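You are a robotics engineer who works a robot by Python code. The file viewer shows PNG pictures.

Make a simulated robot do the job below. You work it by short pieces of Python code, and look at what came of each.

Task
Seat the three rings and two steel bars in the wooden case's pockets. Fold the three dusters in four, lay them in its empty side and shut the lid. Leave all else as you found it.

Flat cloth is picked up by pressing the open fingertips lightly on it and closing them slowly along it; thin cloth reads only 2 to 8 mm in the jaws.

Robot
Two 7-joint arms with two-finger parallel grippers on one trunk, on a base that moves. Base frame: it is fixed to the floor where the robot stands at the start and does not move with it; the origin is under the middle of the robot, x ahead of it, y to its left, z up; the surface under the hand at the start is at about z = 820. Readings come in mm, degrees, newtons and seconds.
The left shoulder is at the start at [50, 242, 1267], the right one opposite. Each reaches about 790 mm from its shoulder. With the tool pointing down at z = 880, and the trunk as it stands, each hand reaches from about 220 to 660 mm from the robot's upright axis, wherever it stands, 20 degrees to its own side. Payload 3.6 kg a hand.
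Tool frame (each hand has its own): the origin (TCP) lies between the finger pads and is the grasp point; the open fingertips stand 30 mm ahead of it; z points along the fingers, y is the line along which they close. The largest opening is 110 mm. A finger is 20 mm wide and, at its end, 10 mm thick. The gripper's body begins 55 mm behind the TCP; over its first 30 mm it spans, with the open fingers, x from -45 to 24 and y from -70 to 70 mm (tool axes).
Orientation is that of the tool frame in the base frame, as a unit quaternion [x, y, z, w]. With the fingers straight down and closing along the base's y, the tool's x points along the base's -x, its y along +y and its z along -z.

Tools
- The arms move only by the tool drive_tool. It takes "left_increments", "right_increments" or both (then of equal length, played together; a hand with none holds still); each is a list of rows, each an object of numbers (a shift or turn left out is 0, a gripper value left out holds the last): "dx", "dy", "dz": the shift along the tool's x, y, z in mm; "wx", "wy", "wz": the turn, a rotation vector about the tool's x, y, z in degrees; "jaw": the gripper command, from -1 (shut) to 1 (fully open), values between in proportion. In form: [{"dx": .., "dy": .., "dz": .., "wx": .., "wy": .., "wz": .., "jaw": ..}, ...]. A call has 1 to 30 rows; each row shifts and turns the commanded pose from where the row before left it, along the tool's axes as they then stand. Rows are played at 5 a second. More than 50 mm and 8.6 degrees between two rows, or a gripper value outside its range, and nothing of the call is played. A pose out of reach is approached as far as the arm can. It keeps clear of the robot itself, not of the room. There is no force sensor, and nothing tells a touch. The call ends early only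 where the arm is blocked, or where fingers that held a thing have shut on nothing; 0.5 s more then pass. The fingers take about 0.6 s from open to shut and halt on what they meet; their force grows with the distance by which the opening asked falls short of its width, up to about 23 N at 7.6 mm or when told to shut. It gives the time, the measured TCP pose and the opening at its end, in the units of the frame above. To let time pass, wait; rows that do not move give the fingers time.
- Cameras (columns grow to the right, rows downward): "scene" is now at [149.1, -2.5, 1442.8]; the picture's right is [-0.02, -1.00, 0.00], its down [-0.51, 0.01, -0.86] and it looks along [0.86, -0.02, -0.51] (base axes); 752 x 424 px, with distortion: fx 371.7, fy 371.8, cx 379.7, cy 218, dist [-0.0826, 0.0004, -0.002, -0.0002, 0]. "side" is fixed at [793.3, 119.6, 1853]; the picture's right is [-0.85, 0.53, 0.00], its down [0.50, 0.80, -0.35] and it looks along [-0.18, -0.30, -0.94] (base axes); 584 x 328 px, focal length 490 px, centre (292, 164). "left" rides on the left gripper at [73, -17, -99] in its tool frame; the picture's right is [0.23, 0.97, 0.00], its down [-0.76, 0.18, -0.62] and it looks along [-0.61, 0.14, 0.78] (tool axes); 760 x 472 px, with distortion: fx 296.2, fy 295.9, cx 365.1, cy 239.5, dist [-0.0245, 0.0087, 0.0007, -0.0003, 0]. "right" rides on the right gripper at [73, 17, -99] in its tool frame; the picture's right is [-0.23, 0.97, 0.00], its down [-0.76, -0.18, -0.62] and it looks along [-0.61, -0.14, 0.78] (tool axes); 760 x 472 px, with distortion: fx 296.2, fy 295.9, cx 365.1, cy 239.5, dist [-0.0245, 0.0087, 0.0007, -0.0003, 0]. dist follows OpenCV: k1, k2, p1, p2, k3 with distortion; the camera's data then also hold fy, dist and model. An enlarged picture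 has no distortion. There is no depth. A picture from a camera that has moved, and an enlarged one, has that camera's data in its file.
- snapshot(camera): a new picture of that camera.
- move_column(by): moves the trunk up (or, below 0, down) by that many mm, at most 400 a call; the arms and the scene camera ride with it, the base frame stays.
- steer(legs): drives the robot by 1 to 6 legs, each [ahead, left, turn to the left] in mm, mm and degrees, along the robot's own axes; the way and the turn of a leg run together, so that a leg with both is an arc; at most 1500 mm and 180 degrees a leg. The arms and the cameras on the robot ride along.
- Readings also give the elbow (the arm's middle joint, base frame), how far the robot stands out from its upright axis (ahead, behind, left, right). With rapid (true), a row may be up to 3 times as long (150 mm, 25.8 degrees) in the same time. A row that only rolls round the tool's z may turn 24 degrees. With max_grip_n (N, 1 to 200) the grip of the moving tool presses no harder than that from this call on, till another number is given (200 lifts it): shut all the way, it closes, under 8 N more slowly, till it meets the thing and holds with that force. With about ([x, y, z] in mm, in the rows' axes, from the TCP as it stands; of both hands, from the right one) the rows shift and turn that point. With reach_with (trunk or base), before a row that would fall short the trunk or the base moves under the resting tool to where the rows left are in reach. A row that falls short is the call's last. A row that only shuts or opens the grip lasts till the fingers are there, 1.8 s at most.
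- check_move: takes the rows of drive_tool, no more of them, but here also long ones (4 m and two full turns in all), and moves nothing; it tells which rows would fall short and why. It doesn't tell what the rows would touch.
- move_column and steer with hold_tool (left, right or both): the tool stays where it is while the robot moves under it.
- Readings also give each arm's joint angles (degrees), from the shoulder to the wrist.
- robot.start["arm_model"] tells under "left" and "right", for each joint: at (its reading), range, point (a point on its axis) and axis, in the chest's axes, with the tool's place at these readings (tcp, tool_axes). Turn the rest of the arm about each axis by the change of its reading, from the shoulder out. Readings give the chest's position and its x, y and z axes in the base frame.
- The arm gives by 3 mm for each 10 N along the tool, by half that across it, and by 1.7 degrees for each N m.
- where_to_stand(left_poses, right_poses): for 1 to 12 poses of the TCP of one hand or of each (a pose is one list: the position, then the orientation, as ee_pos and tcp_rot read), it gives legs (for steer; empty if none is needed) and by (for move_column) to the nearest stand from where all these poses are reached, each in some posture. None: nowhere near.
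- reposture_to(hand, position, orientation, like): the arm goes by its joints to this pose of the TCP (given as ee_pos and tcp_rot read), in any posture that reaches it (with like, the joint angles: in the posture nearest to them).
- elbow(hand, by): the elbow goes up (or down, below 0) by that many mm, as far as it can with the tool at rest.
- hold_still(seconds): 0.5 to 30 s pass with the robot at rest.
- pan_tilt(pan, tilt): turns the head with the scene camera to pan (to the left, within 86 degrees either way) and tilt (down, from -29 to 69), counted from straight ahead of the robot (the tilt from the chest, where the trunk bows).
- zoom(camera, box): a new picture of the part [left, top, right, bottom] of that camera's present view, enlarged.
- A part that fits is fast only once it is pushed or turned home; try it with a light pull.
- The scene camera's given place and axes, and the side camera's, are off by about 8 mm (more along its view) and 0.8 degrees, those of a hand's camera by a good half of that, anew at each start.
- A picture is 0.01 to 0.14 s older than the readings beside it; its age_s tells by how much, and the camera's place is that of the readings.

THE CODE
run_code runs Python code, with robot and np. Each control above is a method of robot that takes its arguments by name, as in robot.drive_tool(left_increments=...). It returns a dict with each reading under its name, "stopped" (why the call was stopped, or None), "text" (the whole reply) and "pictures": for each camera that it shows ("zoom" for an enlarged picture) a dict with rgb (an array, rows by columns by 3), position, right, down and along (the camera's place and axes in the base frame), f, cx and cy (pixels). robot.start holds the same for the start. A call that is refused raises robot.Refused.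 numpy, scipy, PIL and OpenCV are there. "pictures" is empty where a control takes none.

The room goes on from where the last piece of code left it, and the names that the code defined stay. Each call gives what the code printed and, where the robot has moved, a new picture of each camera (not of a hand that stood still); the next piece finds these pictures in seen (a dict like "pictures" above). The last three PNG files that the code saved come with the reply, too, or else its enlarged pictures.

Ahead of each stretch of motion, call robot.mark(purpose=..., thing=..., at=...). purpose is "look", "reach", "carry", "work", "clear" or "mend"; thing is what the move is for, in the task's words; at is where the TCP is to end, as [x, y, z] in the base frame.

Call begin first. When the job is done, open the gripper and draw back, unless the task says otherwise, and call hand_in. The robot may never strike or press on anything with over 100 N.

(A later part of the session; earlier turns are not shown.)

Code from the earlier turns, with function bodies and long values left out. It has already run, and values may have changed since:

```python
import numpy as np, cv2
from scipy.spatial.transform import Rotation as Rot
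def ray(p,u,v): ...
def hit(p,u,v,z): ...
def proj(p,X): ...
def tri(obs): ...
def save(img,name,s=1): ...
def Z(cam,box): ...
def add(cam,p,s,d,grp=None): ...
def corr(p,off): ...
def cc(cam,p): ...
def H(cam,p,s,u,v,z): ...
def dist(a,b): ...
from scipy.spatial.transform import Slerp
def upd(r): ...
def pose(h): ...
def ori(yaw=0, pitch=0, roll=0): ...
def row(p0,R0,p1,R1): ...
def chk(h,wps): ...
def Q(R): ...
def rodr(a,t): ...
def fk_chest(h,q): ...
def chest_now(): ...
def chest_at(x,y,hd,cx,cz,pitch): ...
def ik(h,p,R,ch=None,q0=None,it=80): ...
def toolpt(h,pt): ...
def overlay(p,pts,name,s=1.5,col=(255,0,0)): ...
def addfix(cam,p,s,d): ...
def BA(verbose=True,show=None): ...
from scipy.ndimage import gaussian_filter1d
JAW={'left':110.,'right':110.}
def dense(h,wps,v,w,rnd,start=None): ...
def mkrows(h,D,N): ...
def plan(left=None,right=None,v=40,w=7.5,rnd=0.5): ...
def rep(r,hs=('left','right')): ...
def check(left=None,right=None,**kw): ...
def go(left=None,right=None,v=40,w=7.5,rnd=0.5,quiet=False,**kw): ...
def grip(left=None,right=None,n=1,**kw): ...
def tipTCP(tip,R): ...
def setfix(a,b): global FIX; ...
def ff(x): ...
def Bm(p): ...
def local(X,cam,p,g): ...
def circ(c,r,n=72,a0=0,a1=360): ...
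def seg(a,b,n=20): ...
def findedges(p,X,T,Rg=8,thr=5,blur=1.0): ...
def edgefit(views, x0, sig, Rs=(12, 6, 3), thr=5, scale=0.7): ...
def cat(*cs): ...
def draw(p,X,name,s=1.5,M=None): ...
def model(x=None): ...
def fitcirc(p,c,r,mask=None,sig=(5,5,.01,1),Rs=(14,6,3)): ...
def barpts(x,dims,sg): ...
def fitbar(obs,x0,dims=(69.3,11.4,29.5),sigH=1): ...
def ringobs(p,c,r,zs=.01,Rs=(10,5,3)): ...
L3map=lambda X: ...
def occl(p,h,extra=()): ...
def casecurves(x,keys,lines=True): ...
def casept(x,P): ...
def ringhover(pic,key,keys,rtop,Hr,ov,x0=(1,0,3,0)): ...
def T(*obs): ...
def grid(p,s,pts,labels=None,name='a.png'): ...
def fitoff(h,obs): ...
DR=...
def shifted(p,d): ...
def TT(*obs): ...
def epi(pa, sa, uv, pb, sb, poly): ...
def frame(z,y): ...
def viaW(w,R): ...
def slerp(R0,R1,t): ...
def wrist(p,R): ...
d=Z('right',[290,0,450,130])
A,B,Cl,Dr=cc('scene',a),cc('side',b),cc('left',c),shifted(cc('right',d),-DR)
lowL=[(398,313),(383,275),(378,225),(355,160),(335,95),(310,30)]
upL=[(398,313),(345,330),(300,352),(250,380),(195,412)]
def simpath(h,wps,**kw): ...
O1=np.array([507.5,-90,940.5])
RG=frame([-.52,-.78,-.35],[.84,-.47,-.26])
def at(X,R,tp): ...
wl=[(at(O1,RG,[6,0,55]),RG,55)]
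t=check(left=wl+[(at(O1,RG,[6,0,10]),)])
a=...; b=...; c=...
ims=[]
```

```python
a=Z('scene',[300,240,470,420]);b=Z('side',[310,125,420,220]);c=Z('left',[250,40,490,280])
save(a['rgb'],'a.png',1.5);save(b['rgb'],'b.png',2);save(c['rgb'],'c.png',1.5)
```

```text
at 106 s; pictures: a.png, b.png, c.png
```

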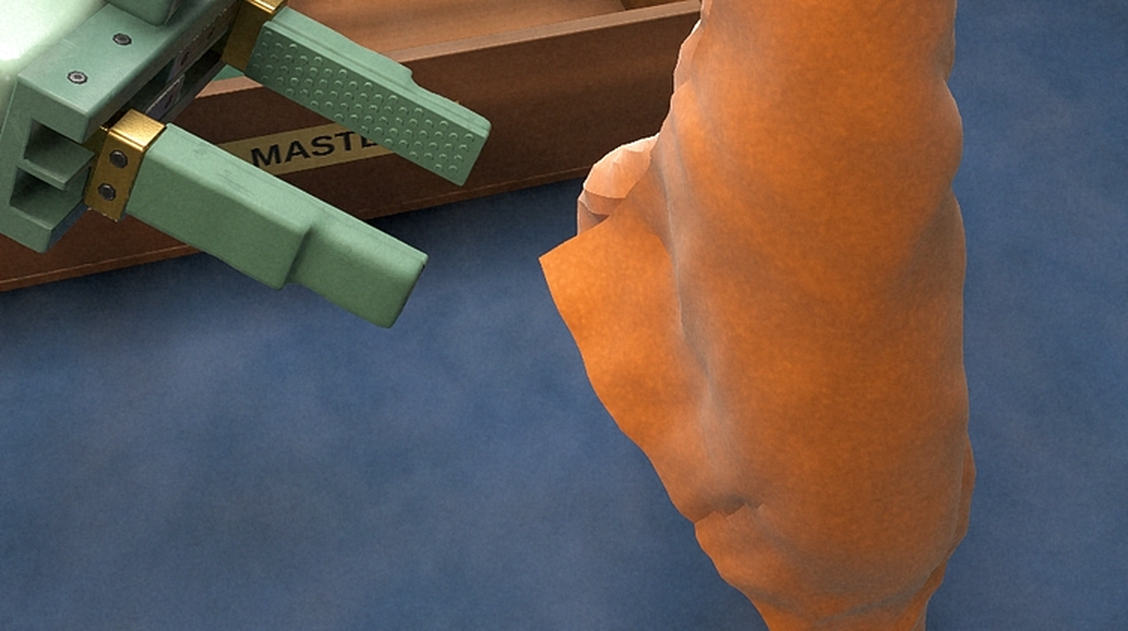

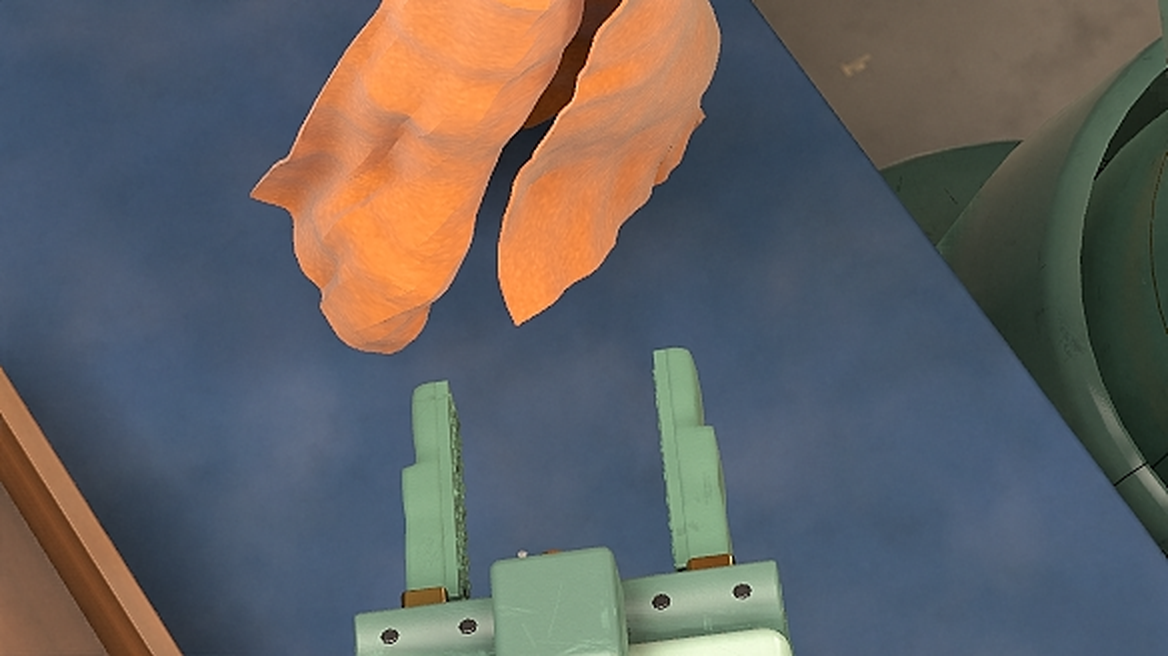

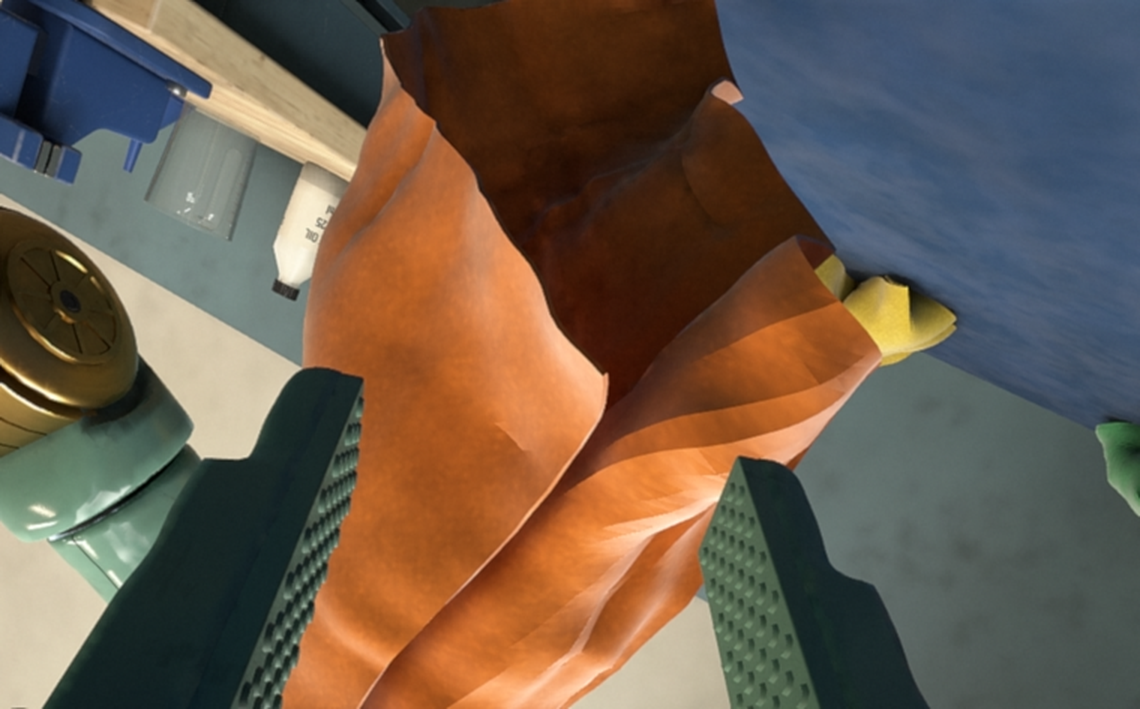

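```python
A,B,Cl=cc('scene',a),cc('side',b),cc('left',c)
def intool(h,X):
    p,R=pose(h);return R.inv().apply(np.array(X)-p)
Xf,e=TT((A,1.5,491,124),(B,2,448,381));print('fingertip',intool('left',Xf),e)
X,e=TT((A,1.5,539,259),(B,2,517,326));print(X,e,intool('left',X))
X3,e=TT((A,1.5,539,259),(B,2,517,326),(Cl,1.5,607,373));print(X3,e,intool('left',X3))
for uv in[(580,235),(620,205)]: print('up',intool('left',epi(A,1.5,uv,Cl,1.5,[(607,373),(603,415),(560,480),(480,570),(385,670)])[0]))
for uv in[(560,310),(588,372)]: print('low',intool('left',epi(A,1.5,uv,Cl,1.5,[(607,373),(555,320),(535,270),(480,185),(430,120)])[0]))
```

```text
fingertip [-15.   26.8  26.5] [1.6, 1.6]
[513.2 -95.8 939.2] [0.0, 0.0] [ 4.4  7.9 57.4]
[514.2 -96.4 937.6] [0.3, 1.5, 1.5] [ 5.6  9.5 57.9]
up [-5.6 13.5 64.9]
up [-23.5   9.8  69.8]
low [10.4 -0.3 68.8]
low [17.6 -9.4 83. ]
at 106 s; pictures: none, as the robot has not moved
```

```python
p0,R0=pose('left')
go(left=[(p0+R0.apply([2,7,18]),R0,46),(p0+R0.apply([2.5,7,48]),R0,42)],v=15,rnd=0.4)
c0=Z('left',[250,60,490,280])
grip(left=0,n=3)
a=Z('scene',[300,240,470,420]);c=Z('left',[250,60,490,280])
save(a['rgb'],'a.png',1.2);save(c0['rgb'],'b.png',1.2);save(c['rgb'],'c.png',1.2)
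```

```text
t=107.4 stopped=None
 left [517.1 -89.6 944.6] zaxis [-0.522, -0.779, -0.347] yaxis [0.852, -0.459, -0.252] w=42.5 q=[78, 17, -60, 90, 146, -84, -21] el=[467, 294, 933]
grip None 1.9 1.9
at 110 s; pictures: scene, left, side, a.png, b.png, c.png
```

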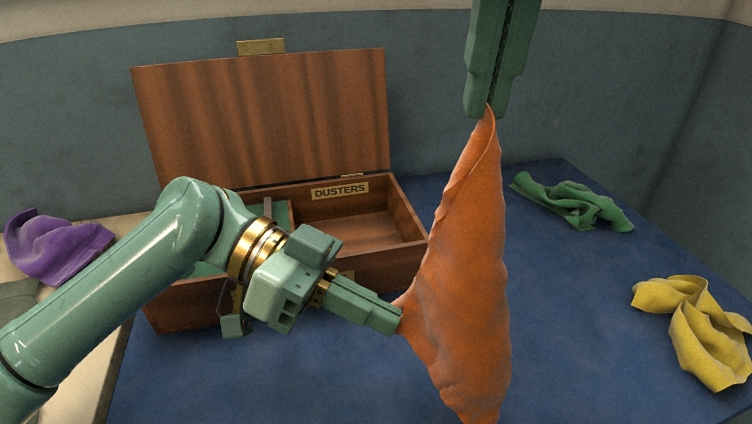

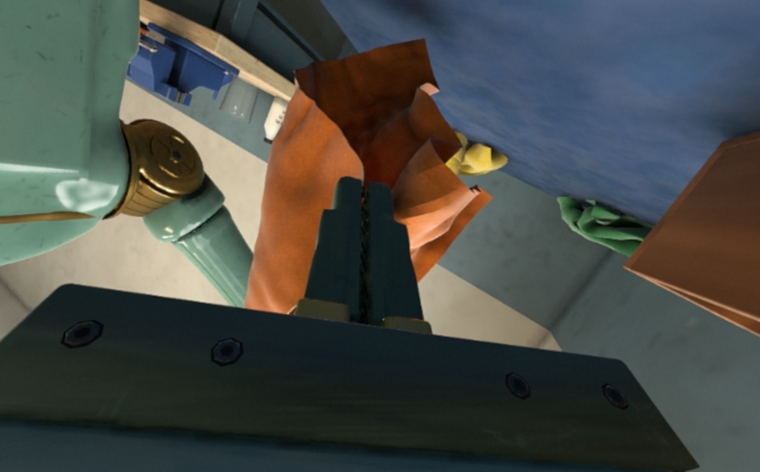

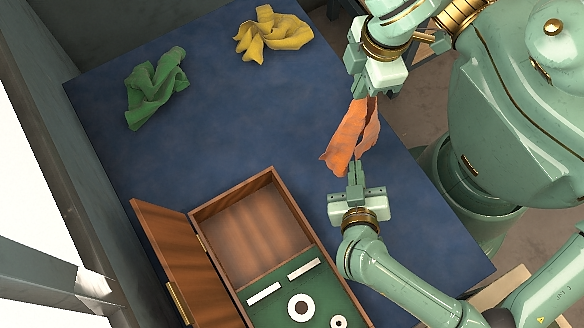

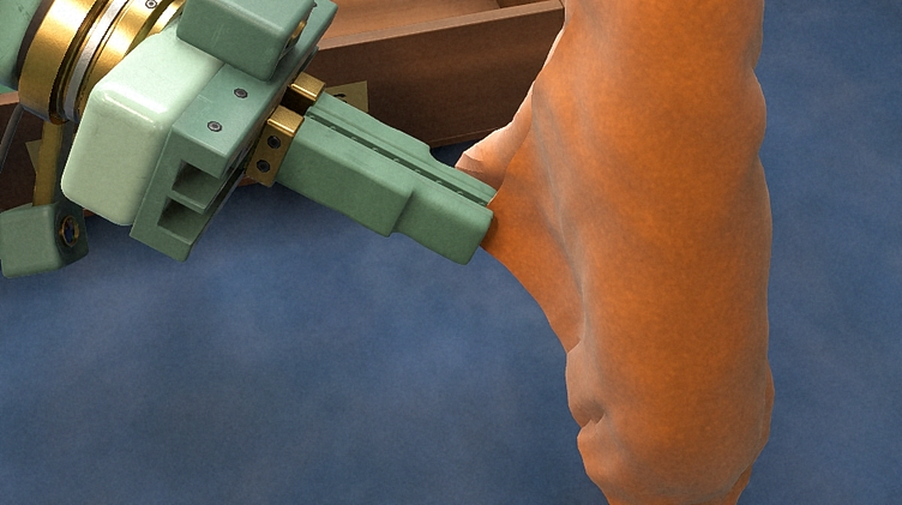

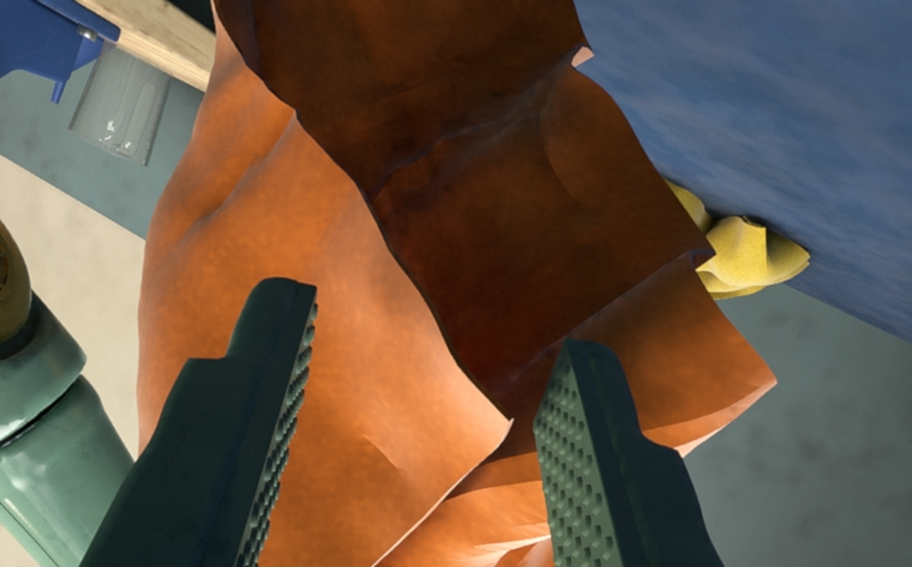

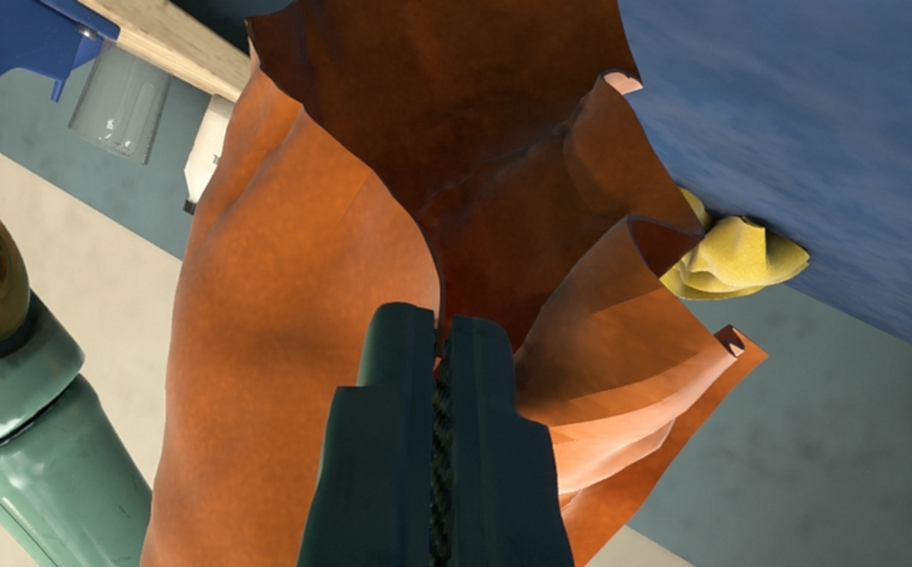

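```python
FL=ori(-90,18);FR=ori(-90,-8)
DL=np.array([1.5,-0.5,1.0])
def tipof(h): return toolpt(h,[0,0,30])-(DL if h=='left' else DR)
def TL(t,R=None): return tipTCP(np.array(t,float)+DL,R or FL)
def TR(t,R=None): return tipTCP(np.array(t,float)+DR,R or FR)
tl,tr=tipof('left'),tipof('right');print(tl,tr,dist(tl,tr))
Rl0,Rr0=pose('left')[1],pose('right')[1]
eL,eR=np.array([585,45,1105.]),np.array([585,-168,1105.])
wl=[];wr=[]
for t in(.25,.5,.75,1):
    r_=tr+(eR-tr)*t;d=(tl-tr)*(1-t)+(eL-eR)*t;d*=(208 if t<1 else 213)/np.linalg.norm(d)
    Ra,Rb=slerp(Rl0,FL,t),slerp(Rr0,FR,t)
    wl.append((TL(r_+d,Ra),Ra));wr.append((TR(r_,Rb),Rb))
simpath('left',wl);simpath('right',wr)
t=check(left=wl,right=wr,v=22,w=5.5,rnd=.8)
```

```text
[ 500.5 -113.   932.8] [ 496.5 -163.6 1143.7] 216.93030390453438
left end q [ 130.1   25.8  -77.8   83.   159.1 -120.5   19.3] elbow end [ 456.7  337.9 1188.3] min z 933.0 min x 457.0 max err 0.0
right end q [ 132.9   32.   -82.    83.7 -114.6  136.3  -83.6] elbow end [ 413.3 -395.2 1193.4] min z 1193.0 min x 365.0 max err 0.0
18 rows: every row is in reach
at 113 s; pictures: scene, side
```

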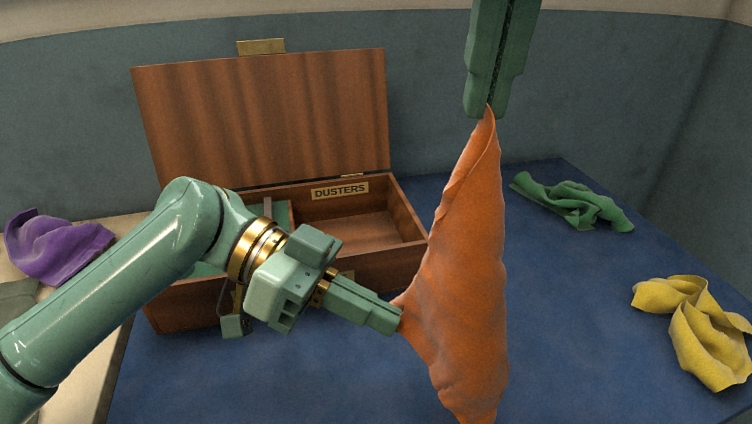

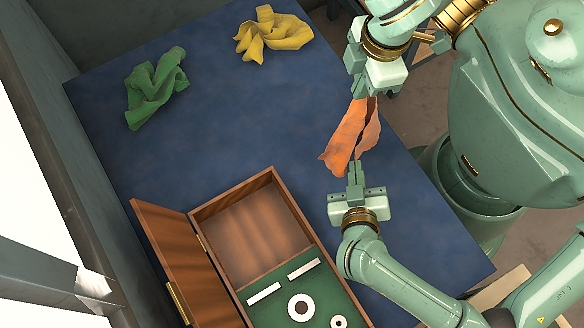

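```python
def dense(h,wps,v,w,rnd,start=None,T=None):
    p0,R0=start or pose(h)
    Ps=[p0];Rs=[R0];Js=[JAW[h]];sp=[]
    for wp in wps:
        Ps.append(np.array(wp[0],float));Rs.append(wp[1] if len(wp)>1 and wp[1] is not None else Rs[-1])
        Js.append(wp[2] if len(wp)>2 and wp[2] is not None else Js[-1]);sp.append(wp[3] if len(wp)>3 else v)
    dT=[max(np.linalg.norm(Ps[i+1]-Ps[i])/sp[i],np.degrees((Rs[i].inv()*Rs[i+1]).magnitude())/w,abs(Js[i+1]-Js[i])/35,0.05) for i in range(len(wps))]
    if T is True: return np.array(dT)
    if T is not None: dT=T
    T=np.r_[0,np.cumsum(dT)];n=max(int(T[-1]*20),20);t=np.linspace(0,T[-1],n+1)
    P=np.stack([np.interp(t,T,np.array(Ps)[:,k]) for k in range(3)],1)
    Qs=Slerp(T,Rot.concatenate(Rs))(t).as_quat()
    for i in range(1,len(Qs)):
        if Qs[i]@Qs[i-1]<0:Qs[i]=-Qs[i]
    J=np.interp(t,T,Js);sg=rnd*n/T[-1];tot=T[-1]
    if sg>0:
        pad=int(2.2*sg)+1
        def sm(A):
            A=np.concatenate([np.repeat(A[:1],pad,0),A,np.repeat(A[-1:],pad,0)])
            return gaussian_filter1d(A,sg,axis=0,mode='nearest',truncate=2.2)
        P,Qs,J=sm(P),sm(Qs),sm(J);tot=T[-1]*(len(P)-1)/n
    return P,Qs,J,tot
def denses(left,right,v,w,rnd):
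    T=None
    if left and right and len(left)==len(right):
        T=np.maximum(dense('left',left,v,w,rnd,T=True),dense('right',right,v,w,rnd,T=True))
    return {h:dense(h,wp,v,w,rnd,T=T) for h,wp in(('left',left),('right',right)) if wp}
def plan(left=None,right=None,v=40,w=7.5,rnd=0.5):
    D=denses(left,right,v,w,rnd);N=int(np.ceil(max(d[3] for d in D.values())))
    return {h:mkrows(h,d,N) for h,d in D.items()},N
def check(left=None,right=None,v=40,w=7.5,rnd=0.5):
    D=denses(left,right,v,w,rnd);N=int(np.ceil(max(d[3] for d in D.values())))
    t=robot.check_move(**{h+'_increments':mkrows(h,d,min(N,30)) for h,d in D.items()})['text'];print(N,'rows:',t);return 'every row' in t
if check(left=wl,right=wr,v=20,w=5,rnd=1):
    robot.mark(purpose='work',thing='orange duster',at=wr[-1][0].tolist())
    go(left=wl,right=wr,v=20,w=5,rnd=1)
    upd(robot.hold_still(seconds=1.5))
```

```text
20 rows: every row is in reach
t=117.0 stopped=None
 left [ 585.8   55.2 1135. ] zaxis [0.002, -0.314, -0.949] yaxis [1.0, 0.003, 0.001] w=1.9 q=[130, 26, -77, 84, 159, -120, 20] el=[456, 341, 1187]
 right [ 581.  -168.2 1131.5] zaxis [0.001, 0.137, -0.991] yaxis [1.0, 0.004, 0.002] w=1.9 q=[133, 32, -82, 84, -114, 136, -84] el=[413, -394, 1195]
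at 119 s; pictures: scene, right, left, side
```

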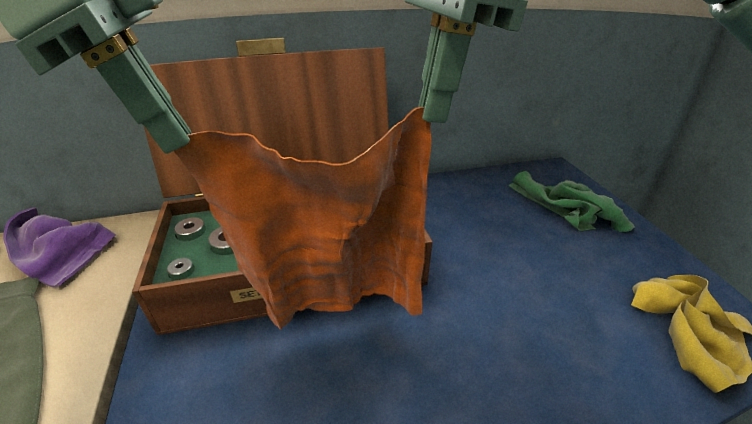

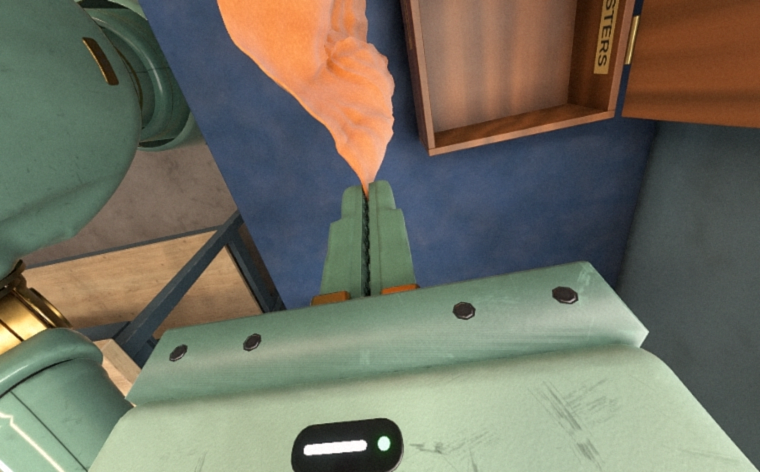

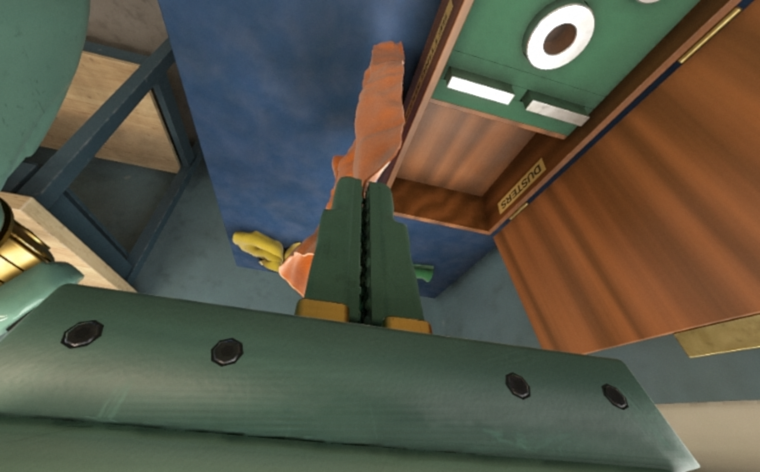

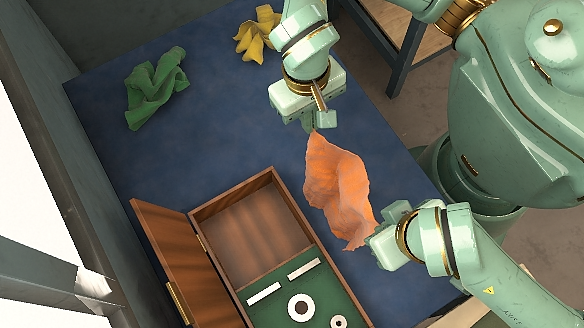

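```python
a=Z('scene',[150,90,460,340]);b=Z('side',[285,120,395,260])
save(a['rgb'],'a.png',1.6);save(b['rgb'],'b.png',2)
print(tipof('left'),tipof('right'))
```

```text
[ 584.3   46.4 1105.3] [ 585.4 -167.3 1105.1]
at 119 s; pictures: a.png, b.png
```

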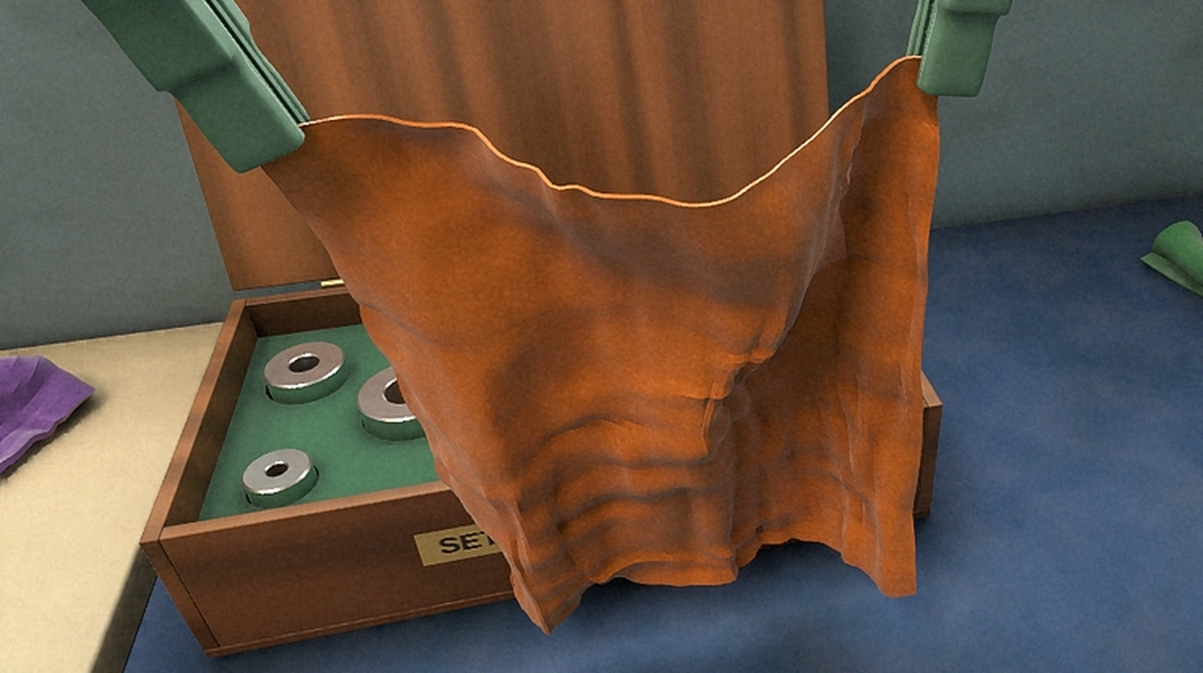

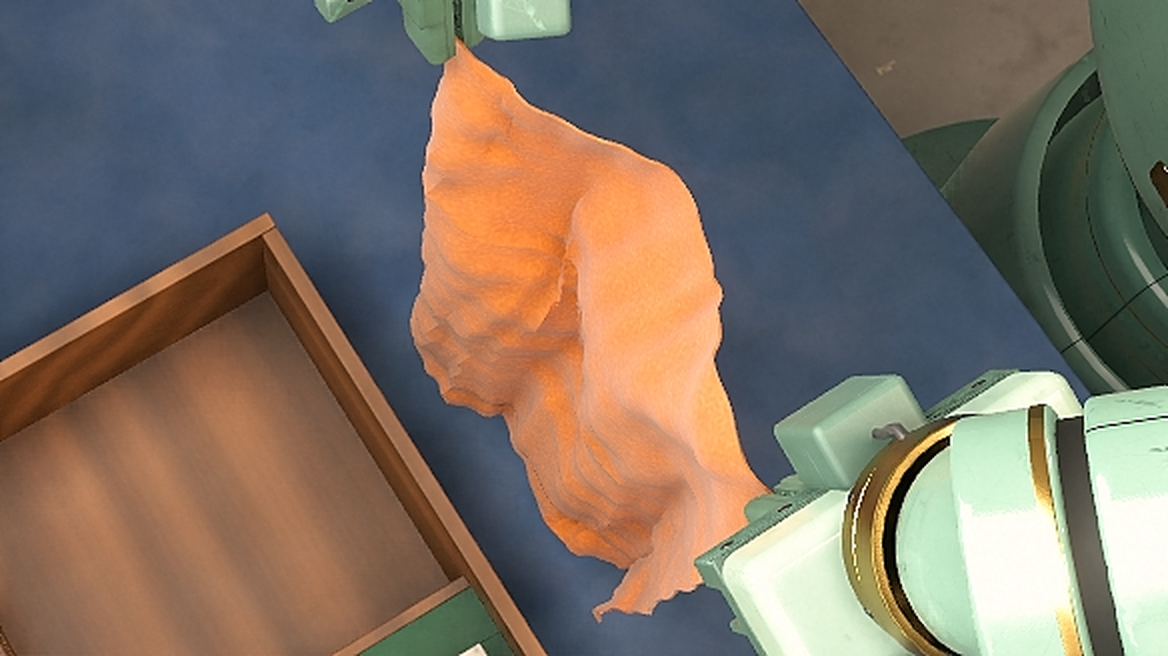

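```python
A,B=cc('scene',a),cc('side',b)
topS=[(459,42),(490,66),(520,95),(580,130),(660,162),(685,185),(705,240),(721,295),(718,350),(720,380),(740,440),(770,490),(800,540)]
E=[epi(A,1.6,uv,B,2,topS)[0] for uv in[(918,57),(870,90),(810,140),(735,197),(690,205),(620,197),(555,186),(510,160),(470,127),(380,116),(304,124)]]
print(np.array(E));print('len',sum(dist(E[i],E[i+1]) for i in range(len(E)-1)),'chord',dist(E[0],E[-1]))
print('BL',TT((A,1.6,549,633),(B,2,598,620)))
print('BR',epi(A,1.6,(916,596),B,2,[(425,240),(411,320),(425,365),(450,403),(500,415)]))
print('mid',epi(A,1.6,(700,585),B,2,[(450,403),(505,417),(520,470),(560,540),(620,570)]))
```

```text
[[ 583.  -155.3 1116.4]
 [ 575.4 -136.  1109.7]
 [ 561.9 -111.6 1100.7]
 [ 540.8  -82.4 1095. ]
 [ 539.7  -68.5 1094.8]
 [ 545.9  -49.  1097. ]
 [ 552.9  -31.  1099.4]
 [ 562.4  -19.5 1104.8]
 [ 571.    -9.6 1112.7]
 [ 581.4   15.8 1114.6]
 [ 583.3   37.2 1113.7]]
len 221.77571226346055 chord 192.51441812750258
BL (array([605.6,  10.3, 834.4]), [3.4, 3.4])
BR (array([ 578.4, -175.1,  836.1]), np.float64(0.22), (423, 254))
mid (array([597.9, -68.1, 856.2]), np.float64(0.12), (514, 449))
at 119 s; pictures: none, as the robot has not moved
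```

```python
def two(pts,yl,yr,Rl=None,Rr=None):
    wl=[];wr=[]
    for p in pts:
        ro=p[2] if len(p)>2 else 0;G=Rot.from_euler('y',ro,degrees=True)
        a,b=G*(Rl or FL),G*(Rr or FR)
        wl.append((TL([p[0],yl,p[1]],a),a));wr.append((TR([p[0],yr,p[1]],b),b))
    return wl,wr
yl,yr=57.,-179.
wl,wr=two([(588,1090),(565,1062),(510,1045),(412,950)],yl,yr)
simpath('left',wl);simpath('right',wr)
if check(left=wl,right=wr,v=16,w=5,rnd=.8):
    robot.mark(purpose='work',thing='orange duster',at=wr[-1][0].tolist())
    go(left=wl,right=wr,v=16,w=5,rnd=.8)
    b=Z('side',[290,120,450,270]);save(b['rgb'],'b.png',2)
```

```text
left end q [116.5  40.4 -77.1 138.  135.1 -94.9  40.5] elbow end [ 444.8  408.8 1115.5] min z 1115.0 min x 443.0 max err 0.0
right end q [ 107.2   51.6  -65.8  140.1 -110.6  120.   -41.5] elbow end [ 377.2 -481.1 1078.8] min z 1079.0 min x 377.0 max err 0.0
20 rows: every row is in reach
t=123.3 stopped=None
 left [413.3  65.7 979.4] zaxis [0.003, -0.31, -0.951] yaxis [1.0, 0.002, 0.003] w=1.9 q=[118, 40, -78, 138, 135, -94, 40] el=[445, 409, 1118]
 right [ 407.4 -180.   976. ] zaxis [-0.0, 0.141, -0.99] yaxis [1.0, 0.004, 0.0] w=1.9 q=[107, 52, -65, 140, -110, 120, -42] el=[377, -481, 1078]
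at 124 s; pictures: scene, right, left, side, b.png
```

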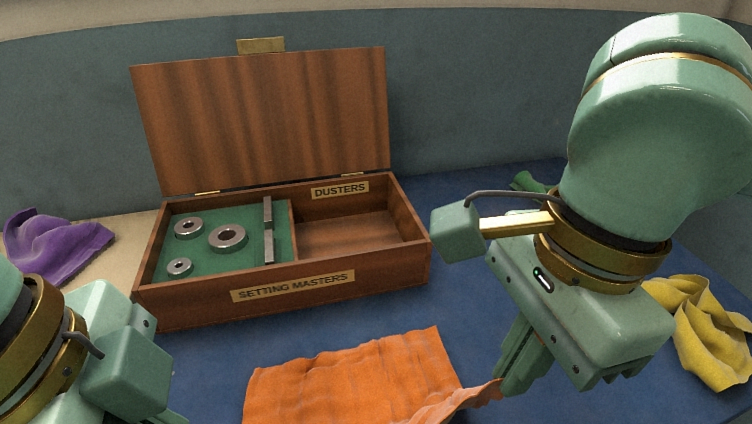

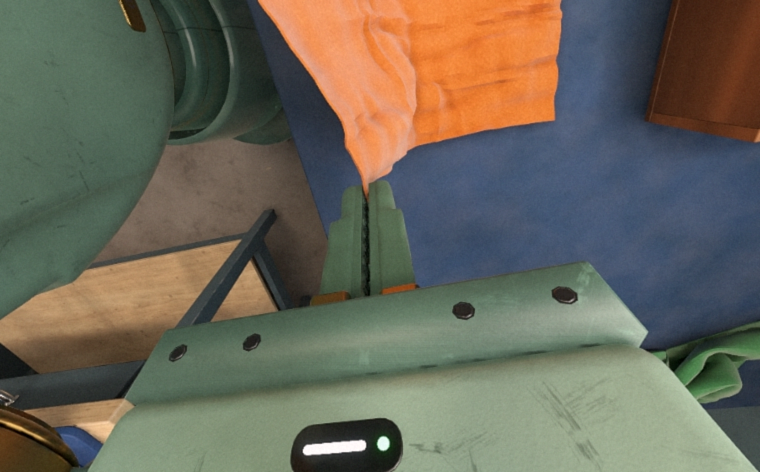

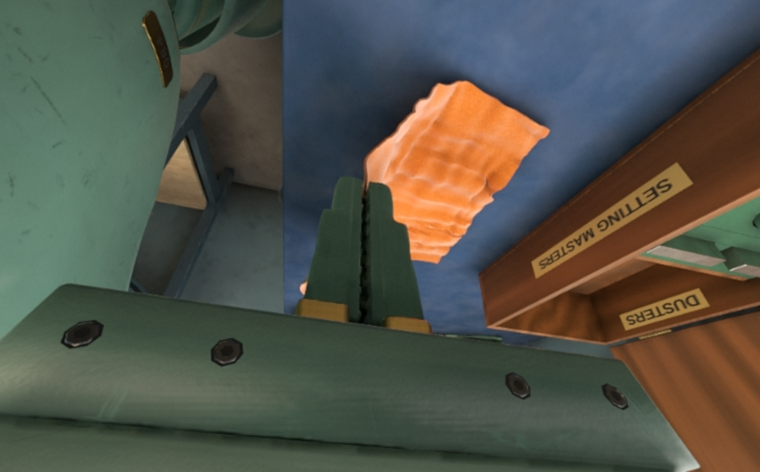

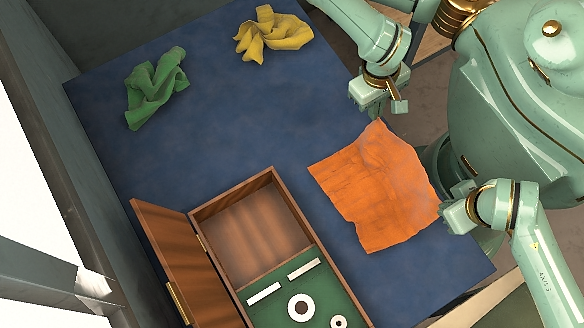

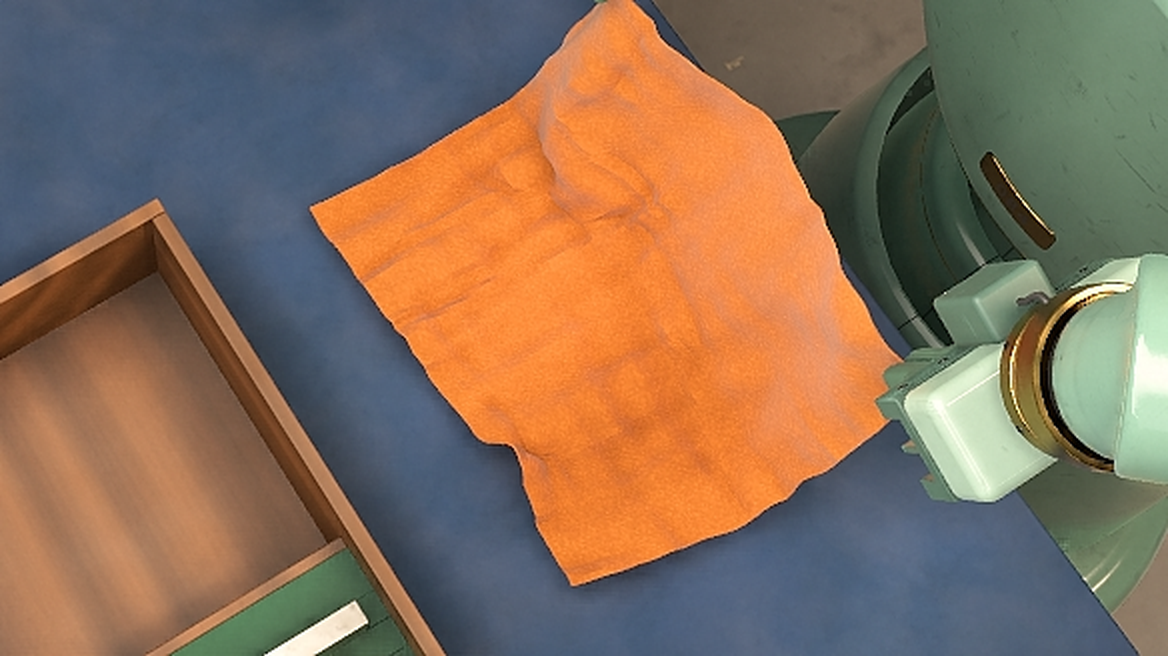

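```python
ZT=820.5
BRc,BLc=H('side',b,2,310,207,ZT+2),H('side',b,2,573,586,ZT+2);print(BRc,BLc,dist(BRc,BLc))
a=Z('scene',[220,300,480,424]);save(a['rgb'],'a.png',1.5)
print('right cam',H('right',seen['right'],1,555,121,ZT+2+DR[2])-DR,'left cam',H('left',seen['left'],1,550,131,ZT+2+DL[2])-DL)
print('scene',H('scene',seen['scene'],1,435,326,ZT+2),H('scene',seen['scene'],1,256,368,ZT+2))
print([H('side',b,2,u,v,ZT+2) for u,v in[(420,152),(505,103),(660,557),(740,528)]])
c=Z('left',[340,60,570,280]);save(c['rgb'],'c.png',1.3)
```

```text
[ 563.3 -190.8  822.5] [560.6  42.9 822.5] 233.74298694076307
right cam [ 569.3 -194.9  822.5] left cam [567.   40.6 822.5]
scene [ 566.6 -189.7  822.5] [564.6  42.  822.5]
[array([ 497.8, -186.2,  822.5]), array([ 444.2, -185.7,  822.5]), array([516.4,  53.8, 822.5]), array([474.6,  62.9, 822.5])]
at 124 s; pictures: a.png, c.png
```

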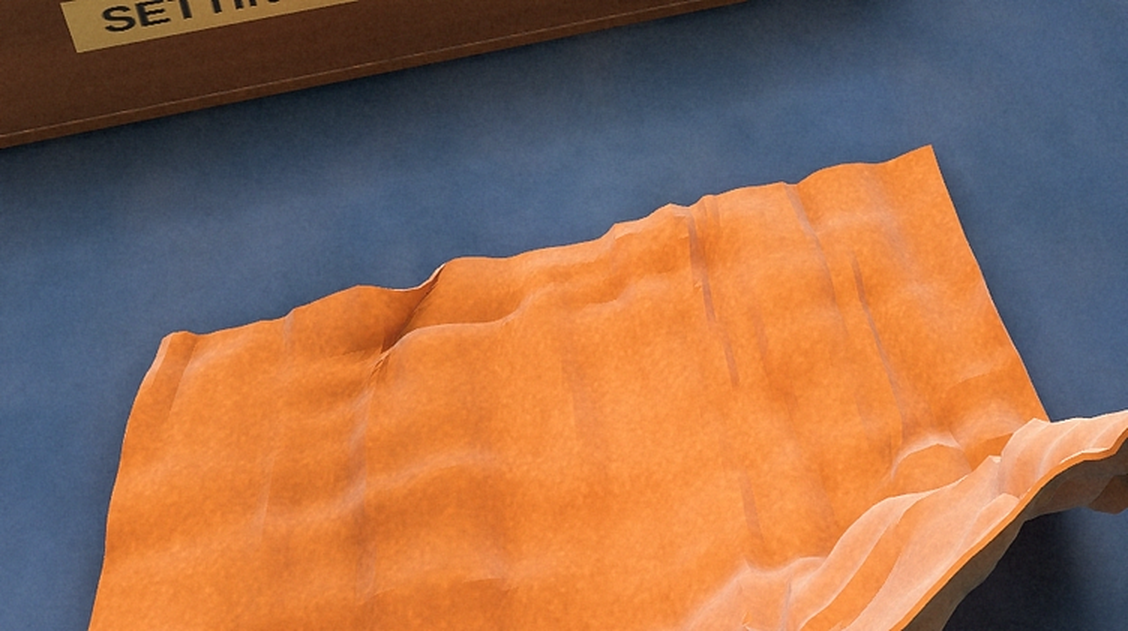

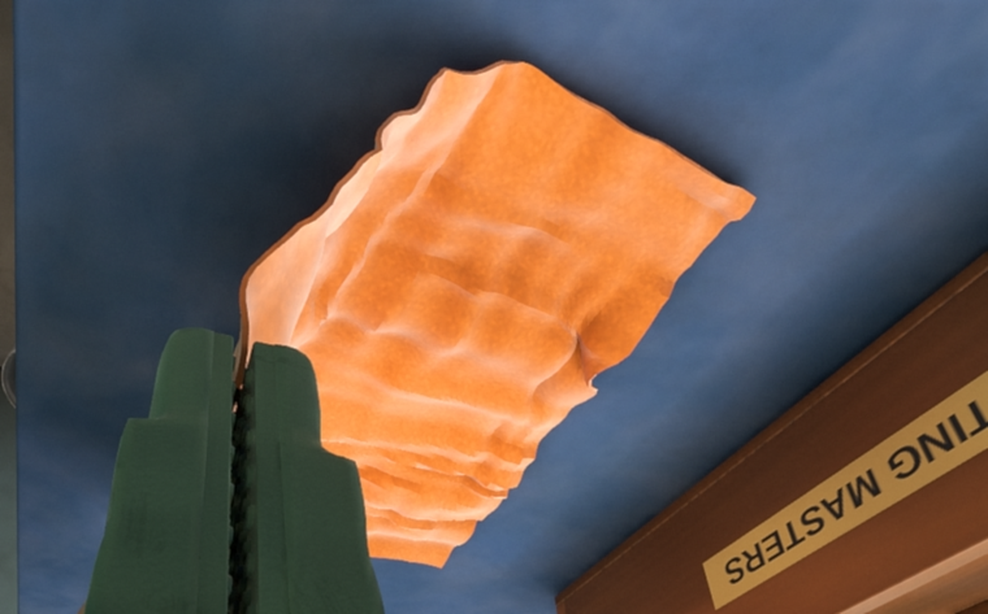

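```python
def foldpath(pts,eL,eR,Rl=None,Rr=None):
    # pts: (fraction along x, height over the end point, roll)
    tl,tr=tipof('left'),tipof('right');wl=[];wr=[]
    for f,h,ro in pts:
        G=Rot.from_euler('y',ro,degrees=True);a,b=G*(Rl or FL),G*(Rr or FR)
        pl=tl+(np.array(eL)-tl)*f;pr=tr+(np.array(eR)-tr)*f;pl[2]=eL[2]+h;pr[2]=eR[2]+h
        wl.append((TL(pl,a),a));wr.append((TR(pr,b),b))
    return wl,wr
wl,wr=foldpath([(.42,97,4),(.78,52,8),(.97,18,10),(1,0,10)],[549,40,831],[557,-196,829.5])
print(wl[-1][1].as_matrix()[:,2])
simpath('left',wl);simpath('right',wr)
if check(left=wl,right=wr,v=15,w=5,rnd=.8):
    go(left=wl,right=wr,v=15,w=5,rnd=.8)
    a=Z('scene',[200,260,500,424]);save(a['rgb'],'a.png',1.5)
    c=Z('left',[230,60,500,280]);d=Z('right',[230,40,500,260]);save(np.concatenate([c['rgb'],d['rgb']],0),'c.png',1)
```

```text
[-0.2 -0.3 -0.9]
left end q [ 96.5  32.6 -81.9 103.1 127.  -96.5  11.9] elbow end [ 469.1  371.2 1018.6] min z 1019.0 min x 445.0 max err 0.0
right end q [  97.7   43.5  -82.6  103.  -119.2  111.7  -68.3] elbow end [ 408.9 -448.3 1028.4] min z 1028.0 min x 378.0 max err 0.0
18 rows: every row is in reach
t=127.9 stopped=None
 left [555.3  49.4 861.4] zaxis [-0.165, -0.307, -0.937] yaxis [0.985, -0.004, -0.172] w=1.9 q=[97, 33, -82, 103, 127, -96, 12] el=[469, 372, 1021]
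 right [ 558.1 -197.7  854.4] zaxis [-0.168, 0.141, -0.976] yaxis [0.986, 0.004, -0.169] w=1.9 q=[98, 44, -83, 103, -119, 111, -68] el=[408, -449, 1029]
at 128 s; pictures: scene, right, left, side, a.png, c.png
```

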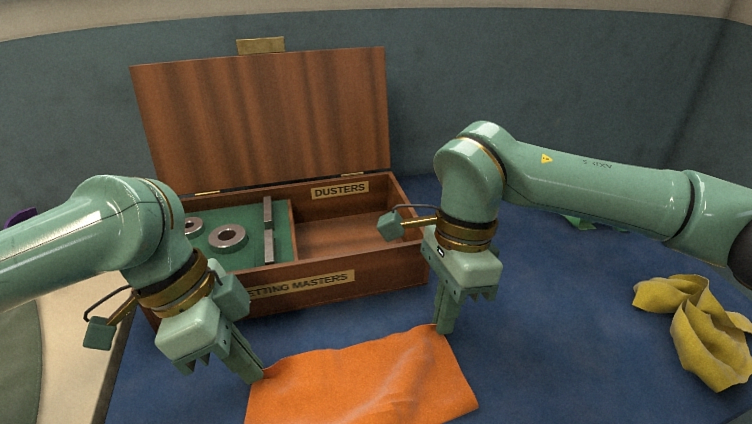

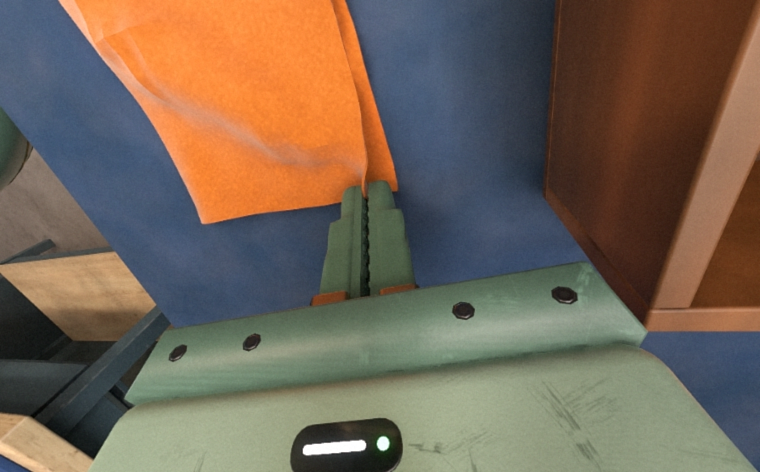

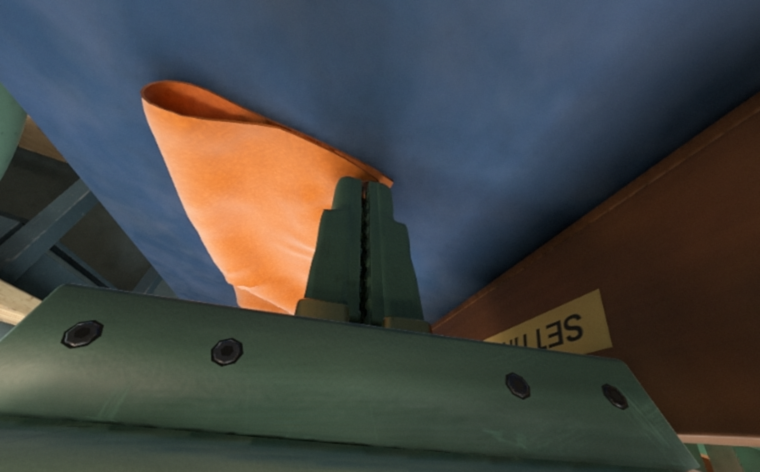

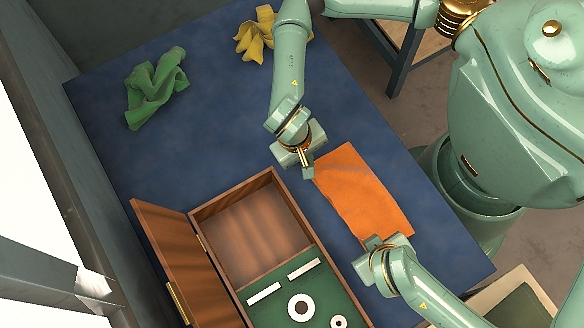

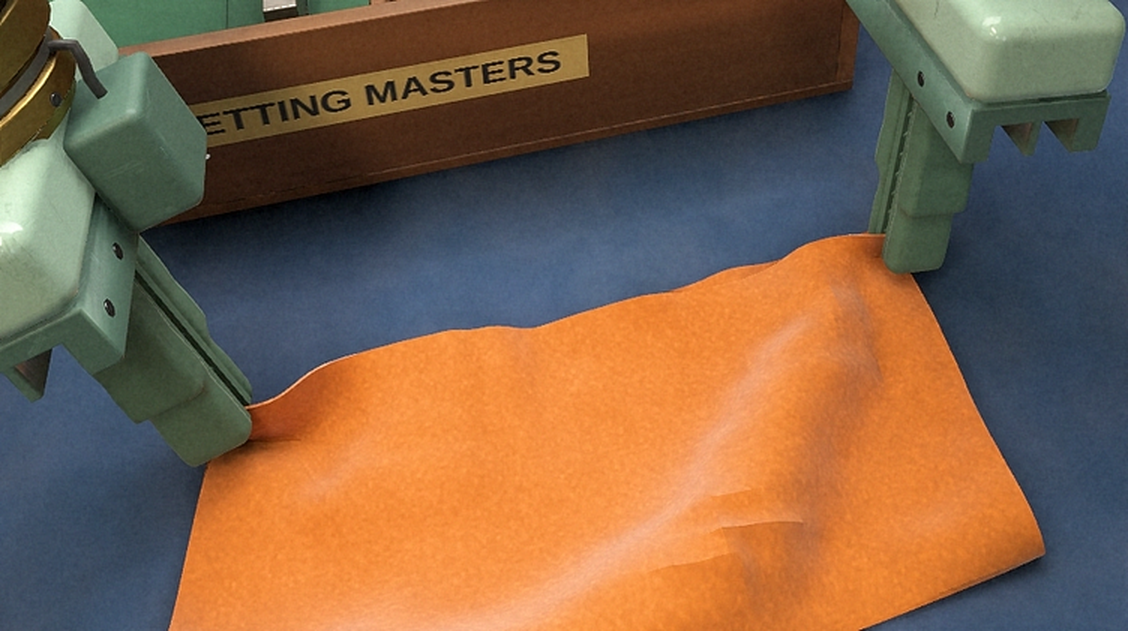

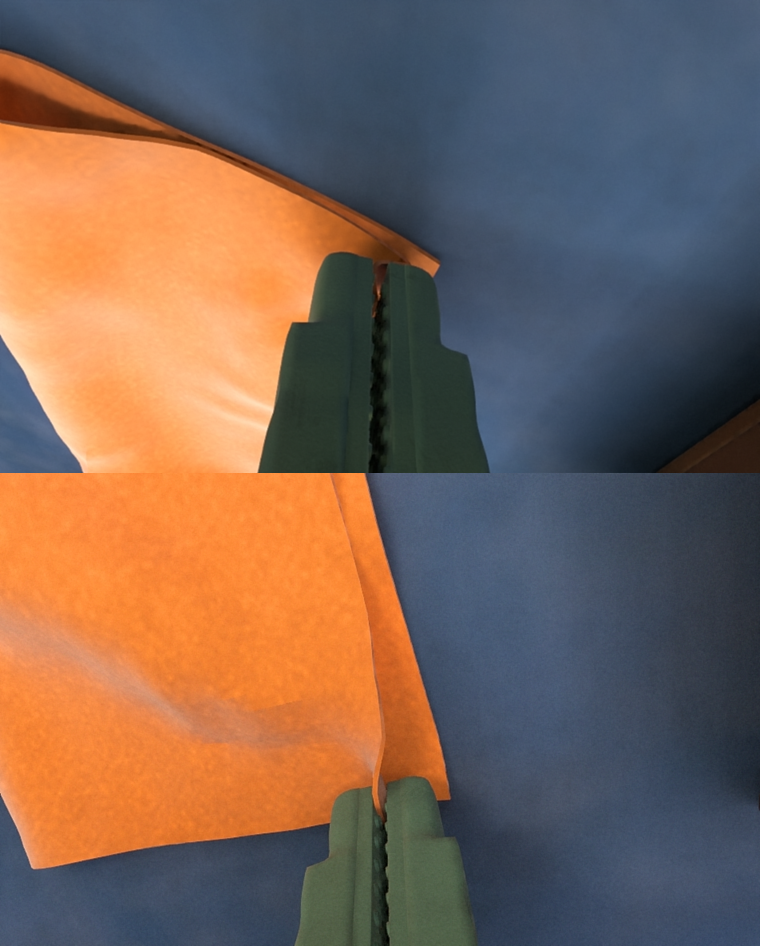

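```python
robot.mark(purpose='clear',thing='orange duster',at=(pose('right')[0]+[0,0,60]).tolist())
grip(left=26,right=26,n=2)
tl,tr=tipof('left'),tipof('right');Rl0,Rr0=pose('left')[1],pose('right')[1]
EL=ori(0,0);ER=ori(-3,0)
wl=[(TL(tl+[6,3,32],Rl0),Rl0,28),(TL([510,50,885],EL),EL,45)]
wr=[(TR(tr+[6,-2,32],Rr0),Rr0,28),(TR([510,-200,885],ER),ER,45)]
if check(left=wl,right=wr,v=25):
    robot.mark(purpose='reach',thing='ends of the orange duster',at=TR([505,-185,822],ER).tolist())
    go(left=wl,right=wr,v=25)
    a=Z('scene',[200,260,520,424]);save(a['rgb'],'a.png',1.5)
    b=Z('side',[280,120,440,270]);save(b['rgb'],'b.png',2)
```

```text
grip None 25.9 25.5
16 rows: every row is in reach
t=132.9 stopped=None
 left [511.6  49.5 916.2] zaxis [0.006, 0.004, -1.0] yaxis [0.002, 1.0, 0.004] w=45.9 q=[129, 24, -107, 114, 133, -90, 114] el=[467, 328, 1172]
 right [ 505.8 -195.7  911.3] zaxis [0.0, 0.004, -1.0] yaxis [0.058, 0.998, 0.004] w=45.9 q=[114, 47, -91, 122, -119, 110, -139] el=[394, -463, 1094]
at 133 s; pictures: scene, right, left, side, a.png, b.png
```

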